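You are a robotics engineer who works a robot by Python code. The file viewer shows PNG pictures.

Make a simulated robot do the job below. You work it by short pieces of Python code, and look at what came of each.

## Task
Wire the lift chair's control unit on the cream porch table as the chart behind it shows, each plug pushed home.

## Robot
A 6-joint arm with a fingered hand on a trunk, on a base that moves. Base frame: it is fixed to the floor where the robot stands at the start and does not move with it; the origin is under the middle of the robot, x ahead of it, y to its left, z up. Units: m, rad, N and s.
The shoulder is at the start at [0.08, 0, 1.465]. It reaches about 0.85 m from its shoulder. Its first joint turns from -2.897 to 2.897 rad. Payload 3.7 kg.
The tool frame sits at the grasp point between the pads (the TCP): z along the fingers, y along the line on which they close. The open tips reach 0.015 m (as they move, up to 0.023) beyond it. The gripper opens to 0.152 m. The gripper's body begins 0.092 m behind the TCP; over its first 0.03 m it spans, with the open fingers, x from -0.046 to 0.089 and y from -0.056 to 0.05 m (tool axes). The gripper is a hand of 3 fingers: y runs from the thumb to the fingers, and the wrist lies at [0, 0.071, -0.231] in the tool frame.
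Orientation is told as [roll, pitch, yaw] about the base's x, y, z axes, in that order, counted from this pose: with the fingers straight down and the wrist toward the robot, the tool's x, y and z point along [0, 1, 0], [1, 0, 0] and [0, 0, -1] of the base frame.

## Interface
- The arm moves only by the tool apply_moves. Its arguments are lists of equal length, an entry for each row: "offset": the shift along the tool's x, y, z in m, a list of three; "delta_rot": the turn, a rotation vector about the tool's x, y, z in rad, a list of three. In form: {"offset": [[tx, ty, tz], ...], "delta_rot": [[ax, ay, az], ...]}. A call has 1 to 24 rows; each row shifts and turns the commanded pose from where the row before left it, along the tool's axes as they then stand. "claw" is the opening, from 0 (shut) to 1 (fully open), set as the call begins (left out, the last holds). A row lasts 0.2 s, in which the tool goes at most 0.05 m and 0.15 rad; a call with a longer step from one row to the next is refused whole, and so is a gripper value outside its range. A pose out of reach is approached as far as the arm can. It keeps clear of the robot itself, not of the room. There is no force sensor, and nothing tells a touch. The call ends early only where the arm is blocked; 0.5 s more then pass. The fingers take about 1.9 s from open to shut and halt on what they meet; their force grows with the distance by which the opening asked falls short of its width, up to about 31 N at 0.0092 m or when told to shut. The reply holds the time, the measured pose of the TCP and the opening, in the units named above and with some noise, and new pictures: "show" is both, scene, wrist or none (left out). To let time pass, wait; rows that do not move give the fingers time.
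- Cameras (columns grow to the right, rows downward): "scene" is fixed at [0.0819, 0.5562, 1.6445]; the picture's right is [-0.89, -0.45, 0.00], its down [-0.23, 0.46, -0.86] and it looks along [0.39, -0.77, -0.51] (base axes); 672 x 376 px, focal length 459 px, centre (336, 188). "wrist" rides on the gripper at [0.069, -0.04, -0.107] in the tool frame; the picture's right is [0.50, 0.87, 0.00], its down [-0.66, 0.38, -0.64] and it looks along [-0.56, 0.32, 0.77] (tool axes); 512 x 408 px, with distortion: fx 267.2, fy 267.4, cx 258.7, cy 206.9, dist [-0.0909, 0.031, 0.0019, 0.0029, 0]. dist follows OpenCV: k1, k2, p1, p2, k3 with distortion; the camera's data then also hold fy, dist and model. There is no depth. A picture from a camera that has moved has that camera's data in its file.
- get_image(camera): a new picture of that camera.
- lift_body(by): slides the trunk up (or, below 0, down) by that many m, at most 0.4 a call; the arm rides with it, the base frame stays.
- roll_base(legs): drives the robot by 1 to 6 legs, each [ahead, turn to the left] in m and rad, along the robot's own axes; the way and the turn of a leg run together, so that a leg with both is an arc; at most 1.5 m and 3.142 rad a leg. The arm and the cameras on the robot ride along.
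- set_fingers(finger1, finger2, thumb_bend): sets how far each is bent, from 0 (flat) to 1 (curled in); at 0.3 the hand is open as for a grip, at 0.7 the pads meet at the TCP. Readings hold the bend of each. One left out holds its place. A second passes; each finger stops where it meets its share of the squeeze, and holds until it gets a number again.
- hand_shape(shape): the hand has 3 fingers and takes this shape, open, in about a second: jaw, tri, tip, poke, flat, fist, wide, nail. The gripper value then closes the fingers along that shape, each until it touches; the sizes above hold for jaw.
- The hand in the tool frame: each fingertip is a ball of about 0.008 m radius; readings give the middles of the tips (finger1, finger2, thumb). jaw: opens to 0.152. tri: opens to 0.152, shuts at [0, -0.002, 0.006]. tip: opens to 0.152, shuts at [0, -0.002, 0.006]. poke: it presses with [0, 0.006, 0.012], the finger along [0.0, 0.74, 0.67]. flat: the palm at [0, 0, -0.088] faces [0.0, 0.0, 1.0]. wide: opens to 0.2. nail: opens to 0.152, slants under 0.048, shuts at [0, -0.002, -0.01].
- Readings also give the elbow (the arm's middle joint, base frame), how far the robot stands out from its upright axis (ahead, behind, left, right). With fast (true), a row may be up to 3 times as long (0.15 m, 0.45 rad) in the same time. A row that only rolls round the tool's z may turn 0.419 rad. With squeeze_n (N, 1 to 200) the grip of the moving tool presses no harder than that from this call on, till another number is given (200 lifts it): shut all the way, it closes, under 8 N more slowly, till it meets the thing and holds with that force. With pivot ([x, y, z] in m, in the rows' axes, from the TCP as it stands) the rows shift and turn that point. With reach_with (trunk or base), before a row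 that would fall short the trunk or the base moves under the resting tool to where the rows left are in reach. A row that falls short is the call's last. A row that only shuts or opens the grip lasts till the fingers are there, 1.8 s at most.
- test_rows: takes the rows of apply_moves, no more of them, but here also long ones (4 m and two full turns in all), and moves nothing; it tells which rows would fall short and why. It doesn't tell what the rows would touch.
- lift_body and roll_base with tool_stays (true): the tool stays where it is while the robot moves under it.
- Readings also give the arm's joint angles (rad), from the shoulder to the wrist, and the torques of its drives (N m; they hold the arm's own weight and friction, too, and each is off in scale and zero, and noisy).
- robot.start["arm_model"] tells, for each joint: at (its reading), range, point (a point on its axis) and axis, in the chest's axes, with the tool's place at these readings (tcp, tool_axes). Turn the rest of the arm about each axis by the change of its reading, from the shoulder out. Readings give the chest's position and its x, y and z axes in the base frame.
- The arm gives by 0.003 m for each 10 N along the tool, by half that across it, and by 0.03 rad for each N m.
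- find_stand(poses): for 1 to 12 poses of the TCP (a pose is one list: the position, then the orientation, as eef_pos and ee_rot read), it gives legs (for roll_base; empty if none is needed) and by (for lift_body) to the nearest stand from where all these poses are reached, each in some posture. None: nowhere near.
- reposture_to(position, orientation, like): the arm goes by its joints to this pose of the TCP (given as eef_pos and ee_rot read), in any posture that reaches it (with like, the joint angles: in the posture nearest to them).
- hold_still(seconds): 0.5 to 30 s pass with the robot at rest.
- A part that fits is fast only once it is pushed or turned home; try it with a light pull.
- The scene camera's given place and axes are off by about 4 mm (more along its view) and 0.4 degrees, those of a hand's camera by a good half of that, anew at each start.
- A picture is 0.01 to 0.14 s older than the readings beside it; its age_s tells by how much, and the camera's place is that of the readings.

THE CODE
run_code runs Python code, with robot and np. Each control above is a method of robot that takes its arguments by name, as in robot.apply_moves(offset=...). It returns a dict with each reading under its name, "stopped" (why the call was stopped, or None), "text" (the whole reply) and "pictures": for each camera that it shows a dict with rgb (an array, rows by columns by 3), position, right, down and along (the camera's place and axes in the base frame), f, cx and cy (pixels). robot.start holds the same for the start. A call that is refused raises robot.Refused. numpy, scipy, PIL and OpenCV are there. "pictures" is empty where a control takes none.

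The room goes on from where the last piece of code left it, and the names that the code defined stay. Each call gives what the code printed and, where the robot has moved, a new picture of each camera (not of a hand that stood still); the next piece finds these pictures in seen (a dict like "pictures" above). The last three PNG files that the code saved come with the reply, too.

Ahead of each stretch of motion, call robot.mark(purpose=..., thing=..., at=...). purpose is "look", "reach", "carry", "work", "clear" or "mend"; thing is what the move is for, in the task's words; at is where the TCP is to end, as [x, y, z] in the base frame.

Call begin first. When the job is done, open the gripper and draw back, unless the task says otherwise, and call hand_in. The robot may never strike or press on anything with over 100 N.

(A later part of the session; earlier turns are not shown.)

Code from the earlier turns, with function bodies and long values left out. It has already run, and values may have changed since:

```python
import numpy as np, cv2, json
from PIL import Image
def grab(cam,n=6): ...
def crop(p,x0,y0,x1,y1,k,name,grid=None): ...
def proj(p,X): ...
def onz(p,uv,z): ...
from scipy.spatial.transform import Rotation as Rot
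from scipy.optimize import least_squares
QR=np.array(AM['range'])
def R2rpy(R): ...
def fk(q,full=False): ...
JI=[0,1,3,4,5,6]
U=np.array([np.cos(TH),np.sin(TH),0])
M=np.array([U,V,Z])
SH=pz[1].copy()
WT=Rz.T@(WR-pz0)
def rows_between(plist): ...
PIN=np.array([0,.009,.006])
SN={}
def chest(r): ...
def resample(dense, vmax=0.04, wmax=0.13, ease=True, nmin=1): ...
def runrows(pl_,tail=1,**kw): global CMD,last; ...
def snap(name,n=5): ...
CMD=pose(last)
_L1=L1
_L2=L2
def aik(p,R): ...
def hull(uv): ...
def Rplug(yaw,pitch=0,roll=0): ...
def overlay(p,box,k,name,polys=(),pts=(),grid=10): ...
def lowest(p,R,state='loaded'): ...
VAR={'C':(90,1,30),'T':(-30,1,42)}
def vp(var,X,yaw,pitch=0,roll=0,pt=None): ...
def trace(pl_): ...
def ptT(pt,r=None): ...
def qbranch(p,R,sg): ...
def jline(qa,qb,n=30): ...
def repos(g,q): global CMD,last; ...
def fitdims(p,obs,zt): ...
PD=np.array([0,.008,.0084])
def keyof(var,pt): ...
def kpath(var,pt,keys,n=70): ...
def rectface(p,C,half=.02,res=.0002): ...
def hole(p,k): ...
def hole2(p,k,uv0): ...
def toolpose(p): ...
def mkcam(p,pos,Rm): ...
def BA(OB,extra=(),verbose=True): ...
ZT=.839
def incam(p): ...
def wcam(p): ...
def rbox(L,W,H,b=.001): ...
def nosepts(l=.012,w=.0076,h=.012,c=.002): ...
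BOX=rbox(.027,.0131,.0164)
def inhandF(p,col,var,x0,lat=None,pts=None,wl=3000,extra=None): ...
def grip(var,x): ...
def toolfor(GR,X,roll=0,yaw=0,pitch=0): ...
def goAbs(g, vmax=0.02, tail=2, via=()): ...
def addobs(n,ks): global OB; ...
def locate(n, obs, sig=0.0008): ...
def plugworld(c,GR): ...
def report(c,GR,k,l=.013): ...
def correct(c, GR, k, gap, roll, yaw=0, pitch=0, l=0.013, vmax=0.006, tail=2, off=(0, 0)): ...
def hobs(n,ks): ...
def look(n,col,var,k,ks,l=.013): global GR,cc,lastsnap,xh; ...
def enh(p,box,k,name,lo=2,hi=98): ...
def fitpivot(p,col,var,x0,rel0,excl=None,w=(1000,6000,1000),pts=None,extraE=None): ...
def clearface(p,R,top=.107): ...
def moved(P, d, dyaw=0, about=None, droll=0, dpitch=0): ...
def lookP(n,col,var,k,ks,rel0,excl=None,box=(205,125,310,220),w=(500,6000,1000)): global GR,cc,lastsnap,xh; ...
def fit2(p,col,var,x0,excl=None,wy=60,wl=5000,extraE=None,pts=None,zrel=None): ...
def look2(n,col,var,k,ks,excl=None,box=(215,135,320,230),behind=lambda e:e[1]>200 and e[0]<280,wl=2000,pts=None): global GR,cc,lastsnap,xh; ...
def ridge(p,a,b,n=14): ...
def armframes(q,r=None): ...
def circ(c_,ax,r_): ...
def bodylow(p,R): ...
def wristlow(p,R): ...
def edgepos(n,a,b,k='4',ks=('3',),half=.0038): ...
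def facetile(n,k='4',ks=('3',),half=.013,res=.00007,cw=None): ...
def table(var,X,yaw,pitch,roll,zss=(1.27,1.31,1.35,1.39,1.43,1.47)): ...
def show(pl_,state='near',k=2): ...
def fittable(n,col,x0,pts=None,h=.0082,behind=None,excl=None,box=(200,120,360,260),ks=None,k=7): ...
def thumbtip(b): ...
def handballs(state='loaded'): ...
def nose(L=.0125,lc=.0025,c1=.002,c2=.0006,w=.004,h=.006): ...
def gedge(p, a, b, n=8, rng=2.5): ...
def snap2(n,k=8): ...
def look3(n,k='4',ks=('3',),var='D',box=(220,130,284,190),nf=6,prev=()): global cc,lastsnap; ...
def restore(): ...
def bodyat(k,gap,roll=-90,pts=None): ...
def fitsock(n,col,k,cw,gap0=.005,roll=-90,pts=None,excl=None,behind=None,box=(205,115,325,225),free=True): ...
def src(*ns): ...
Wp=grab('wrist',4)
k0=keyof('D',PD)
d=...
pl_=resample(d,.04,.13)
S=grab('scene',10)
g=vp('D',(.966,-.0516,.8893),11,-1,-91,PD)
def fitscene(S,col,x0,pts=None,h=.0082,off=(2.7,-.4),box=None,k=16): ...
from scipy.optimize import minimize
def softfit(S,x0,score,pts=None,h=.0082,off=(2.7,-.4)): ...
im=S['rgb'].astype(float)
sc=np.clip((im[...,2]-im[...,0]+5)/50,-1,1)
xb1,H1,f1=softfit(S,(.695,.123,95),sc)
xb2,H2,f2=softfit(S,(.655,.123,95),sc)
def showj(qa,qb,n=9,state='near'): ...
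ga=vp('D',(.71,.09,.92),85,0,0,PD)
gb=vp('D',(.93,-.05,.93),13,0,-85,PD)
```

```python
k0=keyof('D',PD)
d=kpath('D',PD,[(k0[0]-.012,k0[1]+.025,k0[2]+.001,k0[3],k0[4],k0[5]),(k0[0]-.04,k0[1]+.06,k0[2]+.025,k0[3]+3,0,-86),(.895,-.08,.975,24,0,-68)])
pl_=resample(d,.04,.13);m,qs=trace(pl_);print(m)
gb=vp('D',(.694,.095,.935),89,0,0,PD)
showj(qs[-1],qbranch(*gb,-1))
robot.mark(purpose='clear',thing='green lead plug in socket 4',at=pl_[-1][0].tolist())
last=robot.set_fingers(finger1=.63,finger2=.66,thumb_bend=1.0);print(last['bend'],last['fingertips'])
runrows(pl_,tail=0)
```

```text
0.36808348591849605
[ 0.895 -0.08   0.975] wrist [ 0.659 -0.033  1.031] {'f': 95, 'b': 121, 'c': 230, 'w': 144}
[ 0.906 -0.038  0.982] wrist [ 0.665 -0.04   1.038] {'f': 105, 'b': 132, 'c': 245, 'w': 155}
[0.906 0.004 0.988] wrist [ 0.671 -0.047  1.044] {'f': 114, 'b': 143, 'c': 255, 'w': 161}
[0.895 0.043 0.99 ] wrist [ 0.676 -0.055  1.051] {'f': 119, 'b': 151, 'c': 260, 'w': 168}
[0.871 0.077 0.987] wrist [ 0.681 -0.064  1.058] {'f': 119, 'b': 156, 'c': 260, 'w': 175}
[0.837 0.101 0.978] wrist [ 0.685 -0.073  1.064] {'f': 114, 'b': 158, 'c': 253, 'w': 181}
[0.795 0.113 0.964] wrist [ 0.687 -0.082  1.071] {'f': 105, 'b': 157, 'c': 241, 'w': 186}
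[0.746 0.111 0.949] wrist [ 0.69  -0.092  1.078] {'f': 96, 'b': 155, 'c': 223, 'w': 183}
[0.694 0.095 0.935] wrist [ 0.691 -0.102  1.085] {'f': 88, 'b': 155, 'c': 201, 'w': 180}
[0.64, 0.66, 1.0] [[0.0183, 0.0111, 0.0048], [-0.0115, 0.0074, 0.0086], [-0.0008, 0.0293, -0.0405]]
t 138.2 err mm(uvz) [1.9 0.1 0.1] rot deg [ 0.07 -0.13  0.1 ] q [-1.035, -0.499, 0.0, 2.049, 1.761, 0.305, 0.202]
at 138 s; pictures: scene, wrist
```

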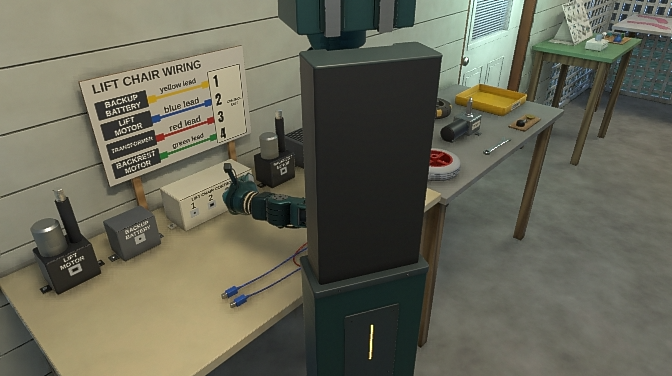

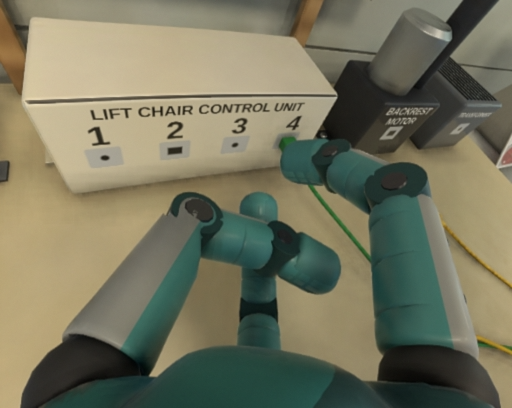

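```python
gb=vp('D',(.694,.100,.895),89,0,0,PD)
showj(last['joint angles'],qbranch(*gb,-1))
robot.mark(purpose='reach',thing='blue lead plug',at=vp('D',(.694,.108,.8515),89,0,0,PD)[0].tolist())
repos(gb,qbranch(*gb,-1))
last=robot.set_fingers(finger1=.63,finger2=.63);print(last['bend'],last['fingertips'])
snap('b1',6);Image.fromarray(SN['b1']['rgb']).resize((1024,816),Image.LANCZOS).save('b.png')
```

```text
[ 0.896 -0.079  0.976] wrist [ 0.66  -0.033  1.032] {'f': 96, 'b': 121, 'c': 231, 'w': 145}
[ 0.906 -0.04   0.976] wrist [ 0.665 -0.039  1.033] {'f': 99, 'b': 126, 'c': 238, 'w': 150}
[0.905 0.    0.974] wrist [ 0.67  -0.046  1.035] {'f': 100, 'b': 130, 'c': 241, 'w': 152}
[0.894 0.038 0.967] wrist [ 0.675 -0.054  1.037] {'f': 96, 'b': 131, 'c': 239, 'w': 154}
[0.871 0.071 0.957] wrist [ 0.679 -0.062  1.038] {'f': 89, 'b': 129, 'c': 233, 'w': 155}
[0.838 0.096 0.942] wrist [ 0.683 -0.07   1.04 ] {'f': 78, 'b': 125, 'c': 221, 'w': 156}
[0.796 0.11  0.925] wrist [ 0.686 -0.079  1.041] {'f': 66, 'b': 121, 'c': 205, 'w': 151}
[0.747 0.111 0.908] wrist [ 0.689 -0.087  1.043] {'f': 56, 'b': 117, 'c': 184, 'w': 145}
[0.694 0.1   0.895] wrist [ 0.691 -0.097  1.045] {'f': 48, 'b': 115, 'c': 161, 'w': 140}
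Traceback (most recent call last):
  File "code140", line 5, in <module>
    repos(gb,qbranch(*gb,-1))
    ~~~~~^^^^^^^^^^^^^^^^^^^^
  File "code49", line 15, in repos
    last=robot.reposture_to(position=g[0].tolist(),orientation=R2rpy(g[1]).tolist(),like=[float(x) for x in q]);CMD=g
Refused: it found no way there; nothing moved
at 138 s; pictures: scene, wrist
```

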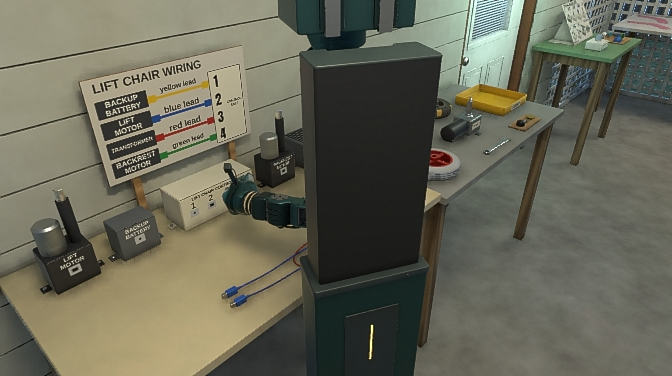

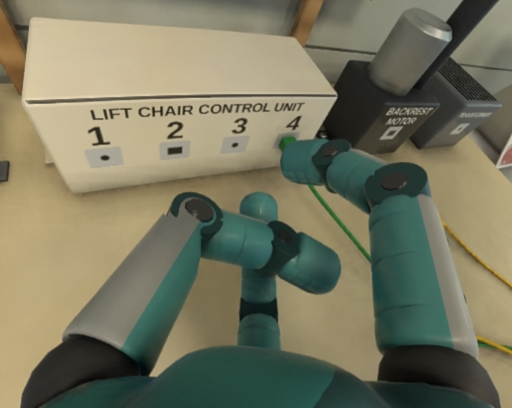

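```python
qa=np.array(last['joint angles']);qb=qbranch(*gb,-1);print(qa,qb,QR)
dj=jline(qa,qb,60);dj[0]=CMD
pl_=resample(dj,.04,.13);print(len(pl_))
o,ro=rows_between(pl_)
r=robot.test_rows(offset=o[:24],delta_rot=ro[:24]);print(r['text'])
m,qs=trace(pl_);print(m);print(np.round(qs,2))
print(robot.find_stand(poses=[gb[0].tolist()+R2rpy(gb[1]).tolist()])['text'])
g=vp('D',(.694,.108,.8515),89,0,0,PD)
print(robot.find_stand(poses=[g[0].tolist()+R2rpy(g[1]).tolist()])['text'])
```

```text
[-1.035 -0.499  0.     2.049  1.761  0.305  0.202] [-0.513 -0.463  0.     2.079  1.361 -1.559  1.62 ] [[-2.862  2.862]
 [-1.152  2.164]
 [ 0.     0.   ]
 [ 0.035  2.566]
 [-2.862  2.862]
 [-2.007  0.96 ]
 [-3.002  3.002]]
17
would fall short: row 5, 6, 7, 8, 9, 10, 11, 12, 13, 14, 15, 16 (row 5: the arm would meet the robot's body; short by 0.017 m and 0.105 rad; the last pose is in reach with the trunk moved by -0.55 m; with reach_with the robot looks for a place from which the rows are in reach)
fingertips at the last pose, as now bent (base frame): [[0.713, -0.094, 0.895], [0.682, -0.083, 0.897], [0.683, -0.13, 0.92]]
0.4475192397563337
[[-1.03 -0.5   0.    2.05  1.75  0.31  0.21]
 [-1.02 -0.5   0.    2.05  1.75  0.25  0.24]
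 [-0.99 -0.5   0.    2.05  1.72  0.13  0.33]
 [-0.95 -0.49  0.    2.05  1.63  0.    0.5 ]
 [-0.91 -0.49  0.    2.06  1.67 -0.13  0.53]
 [-0.87 -0.49  0.    2.06  1.64 -0.27  0.64]
 [-0.84 -0.49  0.    2.06  1.61 -0.4   0.74]
 [-0.8  -0.48  0.    2.06  1.58 -0.53  0.84]
 [-0.76 -0.48  0.    2.06  1.55 -0.67  0.94]
 [-0.73 -0.48  0.    2.07  1.52 -0.8   1.04]
 [-0.69 -0.48  0.    2.07  1.5  -0.92  1.14]
 [-0.66 -0.47  0.    2.07  1.47 -1.05  1.23]
 [-0.62 -0.47  0.    2.07  1.44 -1.17  1.32]
 [-0.59 -0.47  0.    2.07  1.42 -1.29  1.41]
 [-0.56 -0.47  0.    2.08  1.39 -1.41  1.5 ]
 [-0.53 -0.46  0.    2.08  1.37 -1.51  1.58]
 [-0.51 -0.46  0.    2.08  1.36 -1.56  1.62]]
legs: [[-0.075, 0.0]]
by: 0.0
legs: [[0.075, 0.0]]
by: 0.0
at 138 s; pictures: scene, wrist
```

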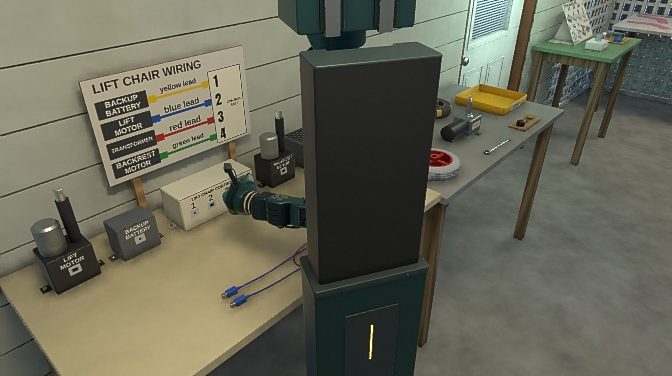

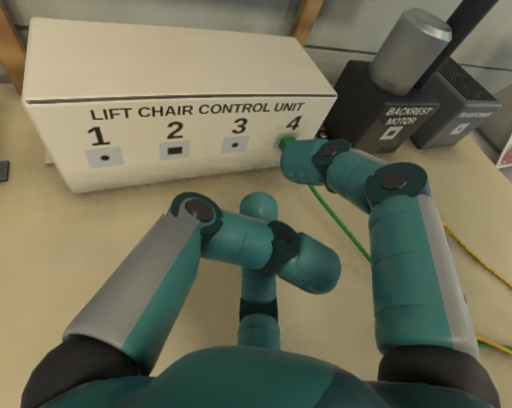

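```python
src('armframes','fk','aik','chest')
c,A=chest(last)
def reach_q(q):
    p,R=fk(np.array(q,float));p=c+A@p;R=A@R
    r=robot.find_stand(poses=[p.tolist()+R2rpy(R).tolist()])
    return (r.get('legs') is not None) and len(r['legs'])==0 and abs(r['by'])<1e-6
lim={}
for q1 in(0,-.3,-.6,-.9,-1.2,-1.5,.3,.6,.9,1.2):
    lo,hi=-1.0,0.
    for i in range(7):
        m_=(lo+hi)/2
        if reach_q([q1,m_,0,2.0,1.4,-1.,1.2]): hi=m_
        else: lo=m_
    lim[q1]=hi;print(q1,round(hi,3))
```

```text
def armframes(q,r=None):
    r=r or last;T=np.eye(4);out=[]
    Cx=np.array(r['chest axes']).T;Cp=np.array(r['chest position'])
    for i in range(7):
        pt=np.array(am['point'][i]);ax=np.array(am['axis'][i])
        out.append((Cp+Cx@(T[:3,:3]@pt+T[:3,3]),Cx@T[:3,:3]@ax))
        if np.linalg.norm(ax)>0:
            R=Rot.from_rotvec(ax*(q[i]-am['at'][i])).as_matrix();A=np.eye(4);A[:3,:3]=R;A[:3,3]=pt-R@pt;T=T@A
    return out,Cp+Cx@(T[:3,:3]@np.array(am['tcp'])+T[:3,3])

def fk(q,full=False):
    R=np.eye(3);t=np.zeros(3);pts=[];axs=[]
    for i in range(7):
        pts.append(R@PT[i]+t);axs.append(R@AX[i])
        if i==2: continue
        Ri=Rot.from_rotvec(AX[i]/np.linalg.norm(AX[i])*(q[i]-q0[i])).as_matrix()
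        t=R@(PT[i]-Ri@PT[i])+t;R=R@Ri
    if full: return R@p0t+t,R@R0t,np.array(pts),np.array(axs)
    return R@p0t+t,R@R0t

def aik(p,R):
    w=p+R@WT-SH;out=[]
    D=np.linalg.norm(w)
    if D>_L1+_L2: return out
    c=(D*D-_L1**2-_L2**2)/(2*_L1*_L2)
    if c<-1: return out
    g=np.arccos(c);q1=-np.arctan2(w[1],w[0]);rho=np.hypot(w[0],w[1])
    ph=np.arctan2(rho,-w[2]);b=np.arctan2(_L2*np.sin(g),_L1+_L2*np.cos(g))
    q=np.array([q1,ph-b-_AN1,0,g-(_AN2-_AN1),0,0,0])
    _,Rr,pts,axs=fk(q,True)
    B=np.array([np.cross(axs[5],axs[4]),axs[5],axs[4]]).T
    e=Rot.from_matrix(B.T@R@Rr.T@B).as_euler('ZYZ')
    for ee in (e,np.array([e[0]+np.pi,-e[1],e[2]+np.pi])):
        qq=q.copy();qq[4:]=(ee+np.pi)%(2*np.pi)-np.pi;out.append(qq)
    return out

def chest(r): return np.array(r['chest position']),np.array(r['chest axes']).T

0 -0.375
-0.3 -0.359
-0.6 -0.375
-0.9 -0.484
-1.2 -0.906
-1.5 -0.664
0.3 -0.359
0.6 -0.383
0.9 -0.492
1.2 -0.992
at 138 s; pictures: scene, wrist
```

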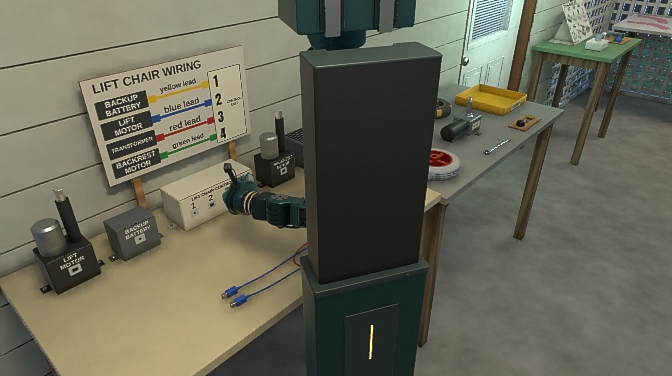

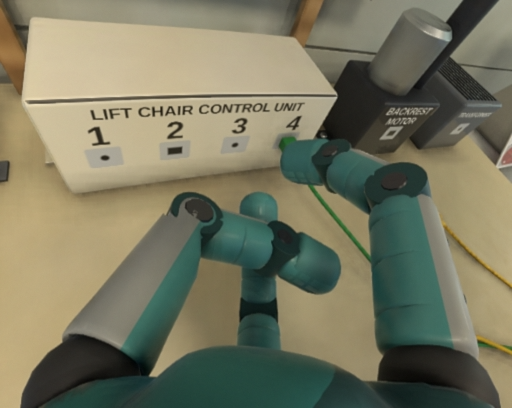

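```python
def q2lim(q1): return np.interp(abs(q1),[0,.3,.6,.75,.9,1.05,1.2,3],[-.37,-.36,-.375,-.42,-.484,-.6,-.66,-.66])
def marg(q): return min(min(min(q[i]-QR[i,0],QR[i,1]-q[i]) for i in JI),(q[1]-q2lim(q[0]))*2)
HT=np.arctan2(U[1],U[0])
def hyp(b,zs):
    # b=(u,v,heading deg in table frame)
    cc_=M.T@np.array([b[0],b[1],zs]);return cc_,Rot.from_euler('z',HT+np.radians(b[2])).as_matrix()
def ikh(g,b,zs):
    cc_,A_=hyp(b,zs);return aik(A_.T@(g[0]-cc_),A_.T@g[1])
def bestq(g,b,zs,sg):
    s_=[q for q in ikh(g,b,zs) if q[5]*sg>0]
    return (min(marg(s_[0]),s_[0][3]-.3),s_[0]) if s_ else (-9,None)
c,A=chest(last);B0=(*(M@c)[:2],np.degrees(np.arctan2(A[1,0],A[0,0])-HT));print(B0,SH,_L1,_L2)
ZS=(1.27,1.31,1.35,1.39,1.43,1.47)
TASK={'b1':vp('D',(.694,.108,.8515),88,0,0,PD),'b1up':vp('D',(.694,.108,.90),88,0,0,PD),'b2':vp('D',(.655,.11,.8515),87,0,0,PD),
 's2':vp('D',(.97,-.0516,.893),11,-1,-91,PD),'LM':vp('D',(.97,.349,.893),11,-1,-91,PD),
 's1':vp('D',(.97,.0085,.893),0,0,0,PD),'BB':vp('D',(.97,.179,.893),0,0,0,PD),'s3':vp('D',(.97,-.1116,.893),0,0,0,PD),'TR':vp('D',(.97,-.512,.893),0,0,0,PD),
 'BM':vp('D',(.97,-.3424,.893),11,-1,-91,PD),'y1':vp('D',(.87,-.38,.85),0,0,0,PD),'y2':vp('D',(.73,-.22,.85),90,0,0,PD),
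 'r1':vp('D',(.645,-.44,.85),-90,0,0,PD),'g2':vp('D',(.64,-.51,.85),-110,0,0,PD)}
def tab(b,keys=None):
    print('base',np.round(b,3))
    for k in keys or TASK:
        print(f'{k:5s}',' | '.join(('+' if sg>0 else '-')+' '.join(f'{max(bestq(TASK[k],b,zs,sg)[0],-.99):5.2f}' for zs in ZS) for sg in(1,-1)))
tab(B0)
for b in((.48,-.06,0),(.48,-.06,40),(.40,-.016,-29),(.45,.1,20),(.45,.2,20)): tab(b,['b1','b1up','b2','s2','LM','s1','BB','y1','y2'])
```

```text
(np.float64(0.47851963854093216), np.float64(-0.0582760287824729), np.float64(-29.163901576694006)) [0.08 0.   0.  ] 0.34315087060941574 0.2640541257640541
base [  0.479  -0.058 -29.164]
b1    +-0.59 -0.55 -0.52 -0.49 -0.46 -0.44 | --0.17 -0.20 -0.19 -0.15 -0.08  0.03
b1up  +-0.64 -0.60 -0.56 -0.53 -0.50 -0.47 | --0.06 -0.16 -0.20 -0.20 -0.16 -0.10
b2    +-0.51 -0.47 -0.44 -0.41 -0.39 -0.37 | --0.45 -0.46 -0.43 -0.37 -0.29 -0.17
s2    + 0.28  0.27  0.23  0.15  0.01 -0.99 | --0.09  0.06  0.30  0.54  0.38 -0.99
LM    +-0.99 -0.99 -0.99 -0.99 -0.99 -0.99 | --0.99 -0.99 -0.99 -0.99 -0.99 -0.99
s1    + 0.06  0.20  0.31  0.42  0.49  0.53 | - 0.33  0.45  0.59  0.73  0.77  0.83
BB    +-0.16 -0.08 -0.02  0.03  0.08  0.10 | - 0.71  0.82  0.95  1.08  0.99  0.77
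s3    +-0.19 -0.17 -0.14 -0.08  0.08  0.39 | --0.06 -0.04 -0.00  0.06  0.23  0.39
TR    +-0.22 -0.17 -0.13 -0.09 -0.99 -0.99 | - 0.83  0.88  0.71  0.47 -0.99 -0.99
BM    +-0.13  0.13  0.32  0.23  0.08 -0.99 | - 0.41  0.46  0.55  0.68  0.44 -0.99
y1    +-0.32 -0.27 -0.23 -0.19 -0.17 -0.15 | - 0.66  0.78  0.82  0.86  0.88  0.71
y2    +-0.99 -0.99 -0.99 -0.99 -0.99 -0.99 | --0.62 -0.63 -0.60 -0.52 -0.41 -0.22
r1    + 0.06  0.01  0.01  0.05  0.12  0.22 | - 0.06  0.01  0.01  0.05  0.12  0.22
g2    +-0.16 -0.10 -0.04 -0.00  0.03  0.03 | - 0.55  0.62  0.61  0.64  0.70  0.81
base [ 0.48 -0.06  0.  ]
b1    +-0.85 -0.83 -0.80 -0.77 -0.73 -0.69 | --0.25 -0.28 -0.27 -0.22 -0.15 -0.04
b1up  +-0.88 -0.86 -0.83 -0.80 -0.77 -0.74 | --0.15 -0.24 -0.28 -0.27 -0.23 -0.16
b2    +-0.90 -0.87 -0.84 -0.81 -0.77 -0.73 | --0.55 -0.55 -0.52 -0.46 -0.37 -0.25
s2    + 0.31  0.36  0.32  0.23  0.09 -0.99 | --0.10  0.10  0.36  0.58  0.52 -0.99
LM    +-0.99 -0.99 -0.99 -0.99 -0.99 -0.99 | --0.99 -0.99 -0.99 -0.99 -0.99 -0.99
s1    + 0.11  0.20  0.29  0.28  0.31  0.36 | - 0.21  0.31  0.29  0.28  0.31  0.36
BB    +-0.15 -0.06  0.01  0.07  0.11  0.14 | - 0.57  0.68  0.81  0.96  1.07  0.94
y1    +-0.38 -0.34 -0.30 -0.26 -0.23 -0.22 | - 0.67  0.71  0.75  0.79  0.81  0.54
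y2    +-0.99 -0.99 -0.99 -0.99 -0.99 -0.99 | --0.69 -0.69 -0.65 -0.55 -0.40 -0.99
base [ 0.48 -0.06 40.  ]
b1    +-0.99 -0.99 -0.99 -0.99 -0.99 -0.95 | --0.07 -0.06 -0.03  0.00  0.05  0.10
b1up  +-0.99 -0.99 -0.99 -0.99 -0.99 -0.99 | --0.07 -0.07 -0.06 -0.04 -0.01  0.04
b2    +-0.99 -0.99 -0.99 -0.99 -0.99 -0.99 | --0.19 -0.17 -0.15 -0.10 -0.05  0.01
s2    + 0.27  0.32  0.40  0.39  0.21 -0.99 | --0.09  0.26  0.40  0.36  0.21 -0.99
LM    +-0.99 -0.99 -0.99 -0.99 -0.99 -0.99 | --0.99 -0.99 -0.99 -0.99 -0.99 -0.99
s1    +-0.18 -0.16 -0.13 -0.06  0.11  0.46 | --0.06 -0.03  0.01  0.08  0.26  0.46
BB    +-0.05  0.05  0.14  0.21  0.27  0.30 | - 0.50  0.61  0.74  0.73  0.76  0.82
y1    +-0.36 -0.32 -0.28 -0.24 -0.22 -0.99 | - 0.69  0.73  0.77  0.78  0.50 -0.99
y2    +-0.99 -0.99 -0.99 -0.99 -0.99 -0.99 | --0.71 -0.68 -0.59 -0.42 -0.99 -0.99
base [  0.4    -0.016 -29.   ]
b1    +-0.80 -0.78 -0.75 -0.72 -0.68 -0.65 | - 0.24  0.27  0.26  0.29  0.35  0.40
b1up  +-0.83 -0.81 -0.78 -0.75 -0.72 -0.69 | - 0.22  0.24  0.26  0.26  0.28  0.33
b2    +-0.80 -0.78 -0.75 -0.72 -0.69 -0.65 | - 0.06  0.01  0.01  0.04  0.11  0.21
s2    + 0.56  0.53  0.45  0.30 -0.99 -0.99 | --0.09  0.20  0.55  0.42 -0.99 -0.99
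LM    +-0.99 -0.99 -0.99 -0.99 -0.99 -0.99 | --0.99 -0.99 -0.99 -0.99 -0.99 -0.99
s1    + 0.00  0.06  0.14  0.30  0.61  0.76 | - 0.11  0.18  0.28  0.45  0.78  0.97
BB    + 0.03  0.12  0.20  0.26  0.31  0.32 | - 0.60  0.74  0.91  1.05  0.86  0.61
y1    +-0.17 -0.12 -0.07 -0.04 -0.02 -0.06 | - 0.88  0.93  0.98  0.84  0.58 -0.01
y2    +-0.99 -0.99 -0.99 -0.99 -0.99 -0.99 | --0.53 -0.50 -0.44 -0.32 -0.99 -0.99
base [ 0.45  0.1  20.  ]
b1    +-0.99 -0.99 -0.99 -0.99 -0.99 -0.99 | --0.46 -0.47 -0.46 -0.42 -0.35 -0.25
b1up  +-0.99 -0.99 -0.99 -0.99 -0.99 -0.99 | --0.40 -0.45 -0.47 -0.46 -0.43 -0.36
b2    +-0.99 -0.99 -0.99 -0.99 -0.99 -0.99 | --0.56 -0.59 -0.57 -0.52 -0.44 -0.34
s2    +-0.10  0.34  0.55  0.41  0.21 -0.99 | - 0.41  0.46  0.51  0.29  0.15 -0.99
LM    +-0.04 -0.06 -0.15 -0.99 -0.99 -0.99 | --0.03  0.20  0.06 -0.99 -0.99 -0.99
s1    + 0.06  0.19  0.31  0.41  0.48  0.52 | - 0.34  0.47  0.62  0.74  0.76  0.82
BB    +-0.00  0.05  0.13  0.28  0.49  0.54 | - 0.09  0.16  0.26  0.43  0.49  0.54
y1    +-0.31 -0.99 -0.99 -0.99 -0.99 -0.99 | - 0.36 -0.99 -0.99 -0.99 -0.99 -0.99
y2    +-0.99 -0.99 -0.99 -0.99 -0.99 -0.99 | --0.99 -0.99 -0.99 -0.99 -0.99 -0.99
base [ 0.45  0.2  20.  ]
b1    +-0.99 -0.99 -0.99 -0.99 -0.99 -0.99 | --0.62 -0.64 -0.61 -0.54 -0.44 -0.27
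b1up  +-0.99 -0.99 -0.99 -0.99 -0.99 -0.99 | --0.56 -0.62 -0.64 -0.62 -0.56 -0.46
b2    +-0.99 -0.99 -0.99 -0.99 -0.99 -0.99 | --0.70 -0.73 -0.70 -0.63 -0.52 -0.36
s2    +-0.13  0.12  0.27  0.17 -0.05 -0.99 | - 0.94  1.08  0.90  0.65  0.10 -0.99
LM    + 0.14  0.13  0.09 -0.00 -0.99 -0.99 | --0.12  0.07  0.30  0.40 -0.99 -0.99
s1    +-0.06  0.03  0.11  0.18  0.23  0.25 | - 0.59  0.72  0.85  1.00  1.10  0.89
BB    +-0.02  0.03  0.11  0.26  0.50  0.56 | - 0.08  0.15  0.25  0.40  0.50  0.56
y1    +-0.99 -0.99 -0.99 -0.99 -0.99 -0.99 | --0.99 -0.99 -0.99 -0.99 -0.99 -0.99
y2    +-0.99 -0.99 -0.99 -0.99 -0.99 -0.99 | --0.99 -0.99 -0.99 -0.99 -0.99 -0.99
at 138 s; pictures: none, as the robot has not moved
```

```python
import time
def aikf(p,R):
    # fast closed form, same as aik
    return aik(p,R)
def mk(t_pick,t_ins):
    return {'b1':vp('D',(.694,.108,.8515),88,t_pick-38,0,PD),'b1up':vp('D',(.70,.108,.89),85,t_pick-38,0,PD),'b2':vp('D',(.655,.11,.8515),87,t_pick-38,0,PD),
     's2':vp('D',(.97,-.0516,.893),t_ins-38,-1,-91,PD),'LM':vp('D',(.97,.349,.893),t_ins-38,-1,-91,PD)}
t0=time.time();res=[]
T_=mk(38,40)
for su in(.36,.40,.44,.48,.52):
  for sv in(-.05,0,.05,.1,.15,.2,.25):
    hd=0
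    b=(su-.08*np.cos(np.radians(hd)),sv-.08*np.sin(np.radians(hd)),hd)
    row={k:max((max(bestq(g,b,zs,sg)[0],-.99),zs,sg) for zs in(1.23,1.27,1.31,1.35,1.39,1.43) for sg in(1,-1)) for k,g in T_.items()}
    print(su,sv,' '.join(f"{k}:{v[0]:5.2f}@{v[1]}{'+' if v[2]>0 else '-'}" for k,v in row.items()))
print(time.time()-t0)
```

```text
0.36 -0.05 b1: 0.41@1.43- b1up: 0.42@1.43- b2: 0.41@1.43- s2: 0.45@1.23+ LM:-0.99@1.43+
0.36 0 b1: 0.27@1.43- b1up: 0.28@1.43- b2: 0.25@1.43- s2: 0.57@1.23+ LM:-0.99@1.43+
0.36 0.05 b1: 0.15@1.43- b1up: 0.15@1.43- b2: 0.11@1.43- s2: 0.68@1.23+ LM:-0.99@1.43+
0.36 0.1 b1: 0.06@1.43- b1up: 0.04@1.43- b2:-0.00@1.43- s2: 0.80@1.23+ LM:-0.99@1.43+
0.36 0.15 b1: 0.00@1.43- b1up:-0.05@1.43- b2:-0.08@1.43- s2: 0.82@1.23- LM:-0.99@1.43+
0.36 0.2 b1:-0.13@1.39- b1up:-0.10@1.43- b2:-0.11@1.43- s2: 0.89@1.23- LM: 0.15@1.23-
0.36 0.25 b1:-0.24@1.35- b1up:-0.20@1.39- b2:-0.23@1.39- s2: 0.80@1.23- LM: 0.24@1.23+
0.4 -0.05 b1: 0.38@1.43- b1up: 0.40@1.43- b2: 0.39@1.43- s2: 0.42@1.23+ LM:-0.99@1.43+
0.4 0 b1: 0.23@1.43- b1up: 0.24@1.43- b2: 0.20@1.43- s2: 0.54@1.27+ LM:-0.99@1.43+
0.4 0.05 b1: 0.09@1.43- b1up: 0.09@1.43- b2: 0.05@1.43- s2: 0.67@1.27+ LM:-0.99@1.43+
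0.4 0.1 b1:-0.02@1.43- b1up:-0.03@1.43- b2:-0.08@1.43- s2: 0.80@1.27+ LM:-0.99@1.43+
0.4 0.15 b1:-0.10@1.43- b1up:-0.13@1.43- b2:-0.17@1.43- s2: 1.07@1.23- LM: 0.13@1.23-
0.4 0.2 b1:-0.12@1.43- b1up:-0.19@1.43- b2:-0.22@1.43- s2: 1.09@1.23- LM: 0.21@1.27-
0.4 0.25 b1:-0.24@1.39- b1up:-0.20@1.43- b2:-0.19@1.43- s2: 1.01@1.23- LM: 0.20@1.23+
0.44 -0.05 b1: 0.36@1.43- b1up: 0.38@1.43- b2: 0.28@1.43- s2: 0.52@1.35- LM:-0.99@1.43+
0.44 0 b1: 0.18@1.43- b1up: 0.19@1.43- b2: 0.15@1.43- s2: 0.59@1.35- LM:-0.99@1.43+
0.44 0.05 b1: 0.03@1.43- b1up: 0.03@1.43- b2:-0.03@1.43- s2: 0.66@1.27+ LM:-0.99@1.43+
0.44 0.1 b1:-0.10@1.43- b1up:-0.11@1.43- b2:-0.17@1.43- s2: 0.81@1.27+ LM:-0.99@1.43+
0.44 0.15 b1:-0.18@1.43- b1up:-0.21@1.43- b2:-0.26@1.43- s2: 0.95@1.27+ LM: 0.11@1.27-
0.44 0.2 b1:-0.23@1.43- b1up:-0.28@1.43- b2:-0.31@1.43- s2: 1.02@1.27- LM: 0.11@1.31-
0.44 0.25 b1:-0.19@1.43- b1up:-0.31@1.43- b2:-0.31@1.43- s2: 1.09@1.23- LM: 0.28@1.31-
0.48 -0.05 b1: 0.30@1.43- b1up: 0.24@1.31- b2: 0.09@1.23- s2: 0.40@1.39- LM:-0.99@1.43+
0.48 0 b1: 0.13@1.43- b1up: 0.13@1.43- b2: 0.07@1.43- s2: 0.51@1.39- LM:-0.99@1.43+
0.48 0.05 b1:-0.05@1.43- b1up:-0.05@1.43- b2:-0.12@1.43- s2: 0.64@1.27+ LM:-0.99@1.43+
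0.48 0.1 b1:-0.18@1.43- b1up:-0.19@1.23- b2:-0.26@1.43- s2: 0.74@1.31+ LM: 0.06@1.23-
0.48 0.15 b1:-0.27@1.43- b1up:-0.28@1.23- b2:-0.36@1.43- s2: 0.76@1.31+ LM: 0.12@1.27-
0.48 0.2 b1:-0.32@1.43- b1up:-0.37@1.23- b2:-0.41@1.43- s2: 0.79@1.27- LM: 0.24@1.31-
0.48 0.25 b1:-0.31@1.43- b1up:-0.41@1.43- b2:-0.41@1.43- s2: 0.94@1.27- LM: 0.40@1.35-
0.52 -0.05 b1: 0.11@1.23- b1up: 0.08@1.27- b2:-0.15@1.43- s2: 0.57@1.39- LM:-0.99@1.43+
0.52 0 b1: 0.05@1.43- b1up: 0.06@1.43- b2:-0.03@1.43- s2: 0.61@1.39- LM:-0.99@1.43+
0.52 0.05 b1:-0.14@1.43- b1up:-0.15@1.43- b2:-0.24@1.43- s2: 0.59@1.35- LM:-0.99@1.43+
0.52 0.1 b1:-0.28@1.43- b1up:-0.26@1.23- b2:-0.38@1.43- s2: 0.59@1.35+ LM: 0.20@1.27-
0.52 0.15 b1:-0.37@1.43- b1up:-0.35@1.23- b2:-0.46@1.43- s2: 0.62@1.35+ LM: 0.27@1.31-
0.52 0.2 b1:-0.42@1.43- b1up:-0.43@1.23- b2:-0.50@1.43- s2: 0.63@1.31- LM: 0.33@1.35-
0.52 0.25 b1:-0.42@1.43- b1up:-0.50@1.43- b2:-0.50@1.43- s2: 0.79@1.31- LM: 0.31@1.35-
1.0859196186065674
at 138 s; pictures: none, as the robot has not moved
```

```python
S=grab('scene',8);crop(S,260,0,470,376,3,'a.png',20)
cS=dict(S);cS['cx']+=2.7;cS['cy']-=.4
c,A=chest(last);c0=np.array([c[0],c[1],0])
def fitbox(uvs,sg,x0):
    f=lambda x:np.concatenate([proj(cS,c0+A@np.array([x[0] if a==0 else x[3],s*x[1],x[2]]))[0]-uv for uv,(a,s) in zip(uvs,sg)])
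    o=least_squares(f,x0);print(o.x,np.abs(o.fun).max())
fitbox([(316,68),(441,51),(300,50),(421,42)],[(0,1),(0,-1),(1,1),(1,-1)],[-.2,.13,1.3,-.1])
fitbox([(316,293),(428,267),(301,258)],[(0,1),(0,-1),(1,1)],[-.2,.13,.9,-.1])
for uv in[(0,276),(72,375),(198,375),(300,305),(441,192)]: print(uv,M@onz(cS,uv,ZT))
print([k for k in SN])
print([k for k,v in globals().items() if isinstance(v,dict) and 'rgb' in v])
Image.fromarray(robot.start['pictures']['scene']['rgb']).resize((1344,752),Image.LANCZOS).save('b.png')
Image.fromarray(robot.start['pictures']['wrist']['rgb']).resize((1024,816),Image.LANCZOS).save('c.png')
```

```text
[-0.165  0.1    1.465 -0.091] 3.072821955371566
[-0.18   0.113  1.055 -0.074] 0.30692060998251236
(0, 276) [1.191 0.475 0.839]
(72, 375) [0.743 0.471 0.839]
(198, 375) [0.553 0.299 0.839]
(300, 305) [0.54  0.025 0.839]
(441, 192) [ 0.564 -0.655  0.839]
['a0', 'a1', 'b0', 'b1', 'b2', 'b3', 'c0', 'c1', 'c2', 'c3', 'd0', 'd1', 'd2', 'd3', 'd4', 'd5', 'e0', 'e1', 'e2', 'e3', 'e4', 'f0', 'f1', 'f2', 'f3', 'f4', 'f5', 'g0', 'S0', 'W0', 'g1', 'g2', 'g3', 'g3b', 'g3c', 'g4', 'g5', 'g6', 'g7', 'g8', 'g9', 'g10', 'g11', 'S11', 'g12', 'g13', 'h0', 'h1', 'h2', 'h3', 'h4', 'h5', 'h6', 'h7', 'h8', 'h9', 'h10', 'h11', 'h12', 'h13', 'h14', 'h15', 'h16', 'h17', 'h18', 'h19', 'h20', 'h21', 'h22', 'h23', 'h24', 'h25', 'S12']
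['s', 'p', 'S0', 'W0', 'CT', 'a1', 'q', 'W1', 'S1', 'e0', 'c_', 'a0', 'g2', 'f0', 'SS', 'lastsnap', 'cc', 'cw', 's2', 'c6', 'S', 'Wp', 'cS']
at 138 s; pictures: a.png, b.png, c.png
```

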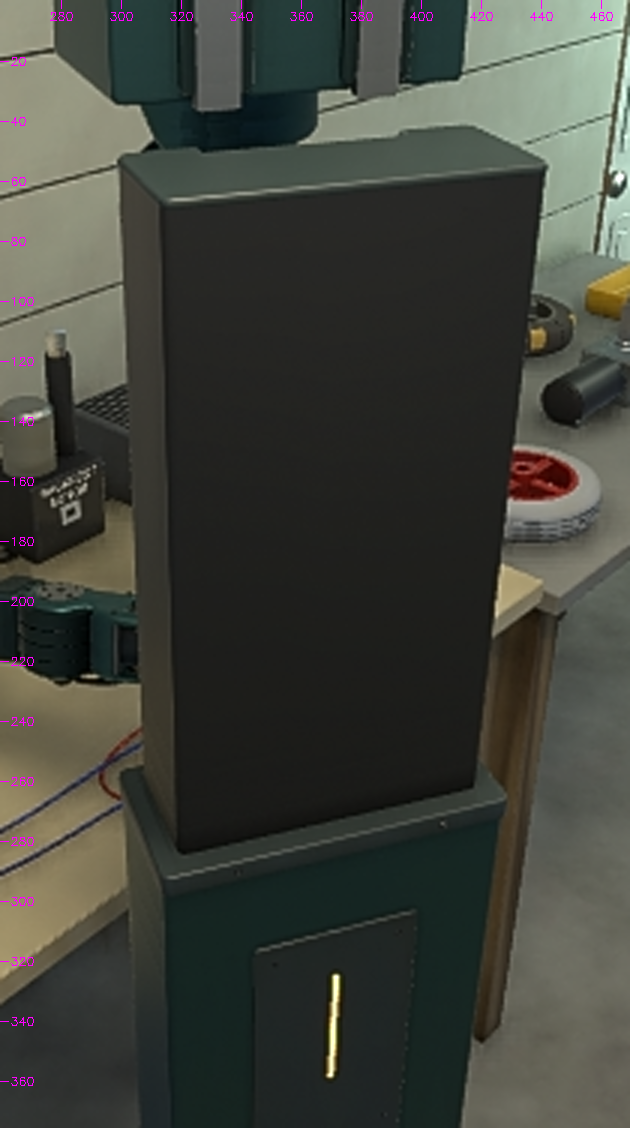

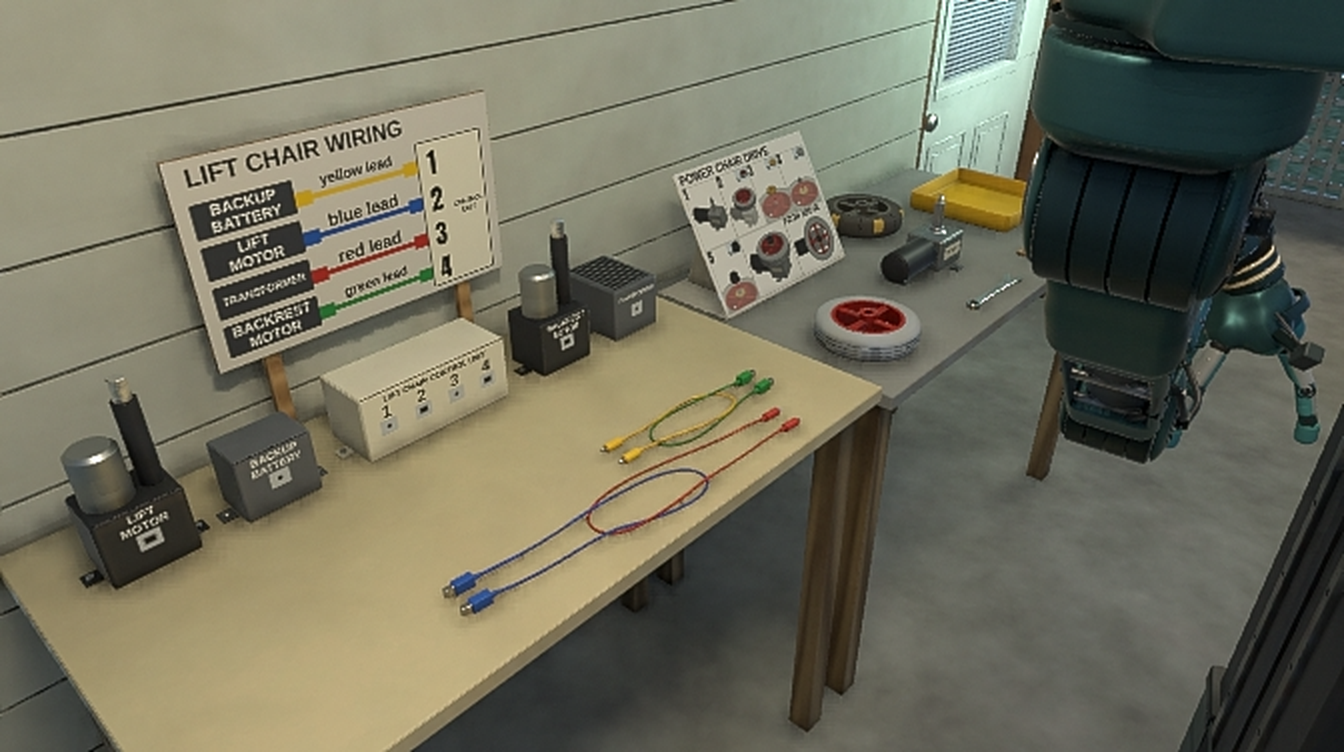

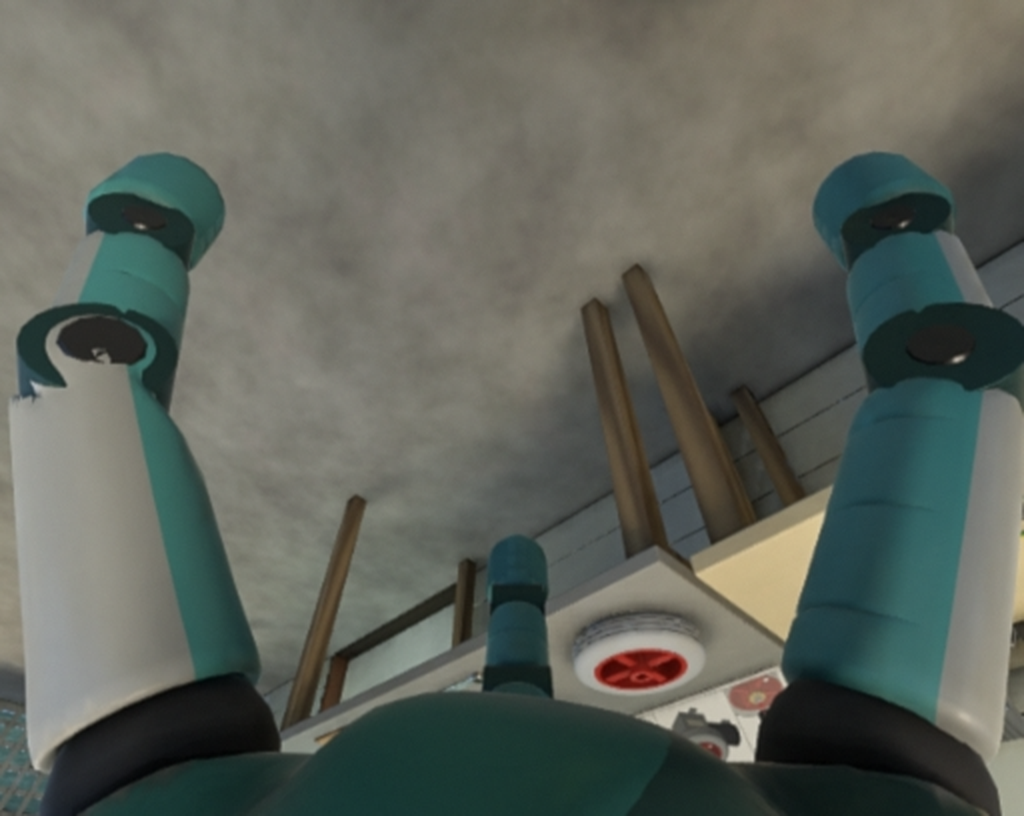

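```python
def bsh(su,sv,hd): return (su-.08*np.cos(np.radians(hd)),sv-.08*np.sin(np.radians(hd)),hd)
def baseclear(b,front=.29):
    Rb=Rot.from_euler('z',b[2],degrees=True).as_matrix()[:2,:2];o=[]
    for L in([(.575,.40),(.625,.40),(.575,.45),(.625,.45)],[(.575,-.575),(.625,-.575),(.575,-.625)]):
        ds=[]
        for X in L:
            x,y=Rb.T@(np.array(X)-b[:2]);ds.append(np.hypot(max(x-front,-.268-x,0),max(abs(y)-.304,0)))
        o.append(min(ds))
    ped=max((Rb@[x,y])[0] for x in(-.18,-.074) for y in(-.113,.113))+b[0]
    return np.round(o+[.555-ped],3)
ZS=(1.23,1.27,1.31,1.35,1.39,1.43)
TASK['LM0']=vp('D',(.97,.349,.893),2,-1,-91,PD);TASK['LMb']=vp('D',(.94,.349,.893),6,-1,-91,PD);TASK['s20']=vp('D',(.97,-.0516,.893),2,-1,-91,PD)
b=bsh(.45,-.06,70);print(baseclear(b));tab(b)
for s_ in((.47,.17,70),(.50,.15,60),(.52,.13,52),(.54,.12,45)):
    b=bsh(*s_);print(s_,baseclear(b));tab(b,['LM','LM0','LMb','BB','s1'])
    print([np.round(q,2) for q in ikh(TASK['LM'],b,1.27)])
```

```text
[0.265 0.084 0.051]
base [ 0.423 -0.135 70.   ]
b1    +-0.80 -0.77 -0.75 -0.72 -0.69 -0.65 | - 0.25  0.28  0.30  0.33  0.36  0.40
b1up  +-0.82 -0.80 -0.78 -0.75 -0.72 -0.69 | - 0.19  0.25  0.27  0.30  0.32  0.36
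b2    +-0.79 -0.77 -0.74 -0.71 -0.68 -0.65 | - 0.20  0.28  0.31  0.34  0.37  0.40
s2    + 0.54  0.57  0.54  0.44  0.27 -0.99 | - 0.27 -0.12  0.25  0.60  0.36 -0.99
LM    +-0.99 -0.99 -0.99 -0.99 -0.99 -0.99 | --0.99 -0.99 -0.99 -0.99 -0.99 -0.99
s1    +-0.02  0.01  0.07  0.16  0.32  0.67 | - 0.06  0.12  0.19  0.29  0.47  0.83
BB    +-0.03  0.06  0.15  0.23  0.29  0.34 | - 0.49  0.61  0.76  0.93  0.95  0.75
s3    +-0.08 -0.05 -0.01  0.06  0.20  0.53 | - 0.02  0.06  0.11  0.20  0.35  0.69
TR    +-0.04  0.01 -0.99 -0.99 -0.99 -0.99 | - 0.46  0.23 -0.99 -0.99 -0.99 -0.99
BM    + 0.11 -0.07  0.26  0.33  0.12 -0.99 | - 1.01  1.09  0.89  0.62  0.12 -0.99
y1    +-0.19 -0.12 -0.07 -0.02  0.02  0.03 | - 0.68  0.68  0.68  0.68  0.68  0.53
y2    +-0.99 -0.99 -0.99 -0.99 -0.99 -0.99 | --0.48 -0.48 -0.45 -0.39 -0.25 -0.99
r1    +-0.14 -0.05  0.03  0.09  0.14  0.16 | - 0.41  0.52  0.65  0.80  0.89  0.89
g2    +-0.33 -0.27 -0.22 -0.18 -0.14 -0.12 | - 0.72  0.78  0.83  0.84  0.84  0.67
LM0   +-0.99 -0.99 -0.99 -0.99 -0.99 -0.99 | --0.99 -0.99 -0.99 -0.99 -0.99 -0.99
LMb   +-0.99 -0.99 -0.99 -0.99 -0.99 -0.99 | --0.99 -0.99 -0.99 -0.99 -0.99 -0.99
s20   + 0.33  0.34  0.32  0.24 -0.99 -0.99 | - 0.10 -0.11  0.18  0.48 -0.99 -0.99
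(0.47, 0.17, 70) [0.042 0.314 0.031]
base [ 0.443  0.095 70.   ]
LM    + 0.14  0.14  0.10 -0.99 -0.99 -0.99 | --0.04 -0.01  0.25 -0.99 -0.99 -0.99
LM0   +-0.04 -0.05 -0.11 -0.99 -0.99 -0.99 | --0.13  0.09  0.12 -0.99 -0.99 -0.99
LMb   +-0.02 -0.02 -0.04 -0.99 -0.99 -0.99 | --0.05 -0.03  0.21 -0.99 -0.99 -0.99
BB    +-0.24 -0.24 -0.23 -0.22 -0.19 -0.11 | --0.11 -0.10 -0.09 -0.08 -0.05  0.03
s1    +-0.03  0.09  0.20  0.30  0.39  0.46 | - 0.32  0.42  0.55  0.71  0.92  1.04
[array([0.42, 0.33, 0.  , 1.12, 1.48, 0.82, 0.13]), array([ 0.42,  0.33,  0.  ,  1.12, -1.66, -0.82, -3.02])]
(0.5, 0.15, 60) [0.044 0.272 0.034]
base [ 0.46   0.081 60.   ]
LM    + 0.05  0.05  0.02 -0.07 -0.99 -0.99 | --0.03 -0.04  0.20  0.14 -0.99 -0.99
LM0   +-0.12 -0.13 -0.17 -0.99 -0.99 -0.99 | --0.13  0.06  0.21 -0.99 -0.99 -0.99
LMb   +-0.11 -0.11 -0.13 -0.21 -0.99 -0.99 | --0.05 -0.04  0.18  0.05 -0.99 -0.99
BB    +-0.15 -0.14 -0.11 -0.06  0.03  0.25 | --0.05 -0.02  0.02  0.08  0.17  0.41
s1    +-0.06  0.07  0.19  0.29  0.39  0.46 | - 0.28  0.38  0.51  0.67  0.87  1.08
[array([0.16, 0.32, 0.  , 1.15, 1.51, 0.91, 0.1 ]), array([ 0.16,  0.32,  0.  ,  1.15, -1.64, -0.91, -3.04])]
(0.52, 0.13, 52) [0.037 0.245 0.041]
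base [ 0.471  0.067 52.   ]
LM    +-0.02 -0.02 -0.05 -0.15 -0.99 -0.99 | --0.05 -0.03  0.20  0.02 -0.99 -0.99
LM0   +-0.18 -0.19 -0.24 -0.99 -0.99 -0.99 | --0.13  0.07  0.12 -0.99 -0.99 -0.99
LMb   +-0.17 -0.18 -0.19 -0.99 -0.99 -0.99 | --0.07 -0.03  0.19 -0.99 -0.99 -0.99
BB    +-0.05 -0.02  0.03  0.11  0.25  0.53 | - 0.03  0.08  0.14  0.24  0.39  0.60
s1    +-0.07  0.07  0.19  0.31  0.41  0.48 | - 0.24  0.35  0.47  0.62  0.82  0.99
[array([-0.05,  0.33,  0.  ,  1.13,  1.51,  0.98,  0.11]), array([-0.05,  0.33,  0.  ,  1.13, -1.63, -0.98, -3.03])]
(0.54, 0.12, 45) [0.013 0.243 0.044]
base [ 0.483  0.063 45.   ]
LM    +-0.08 -0.08 -0.10 -0.17 -0.99 -0.99 | --0.05 -0.04  0.18  0.11 -0.99 -0.99
LM0   +-0.23 -0.24 -0.27 -0.99 -0.99 -0.99 | --0.14  0.06  0.18 -0.99 -0.99 -0.99
LMb   +-0.23 -0.23 -0.25 -0.99 -0.99 -0.99 | --0.07 -0.03  0.18 -0.99 -0.99 -0.99
BB    +-0.03  0.05  0.11  0.21  0.37  0.43 | - 0.07  0.14  0.22  0.34  0.40  0.43
s1    +-0.08  0.06  0.19  0.31  0.41  0.48 | - 0.23  0.34  0.46  0.62  0.76  0.92
[array([-0.23,  0.32,  0.  ,  1.14,  1.52,  1.04,  0.1 ]), array([-0.23,  0.32,  0.  ,  1.14, -1.62, -1.04, -3.04])]
at 138 s; pictures: none, as the robot has not moved
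```

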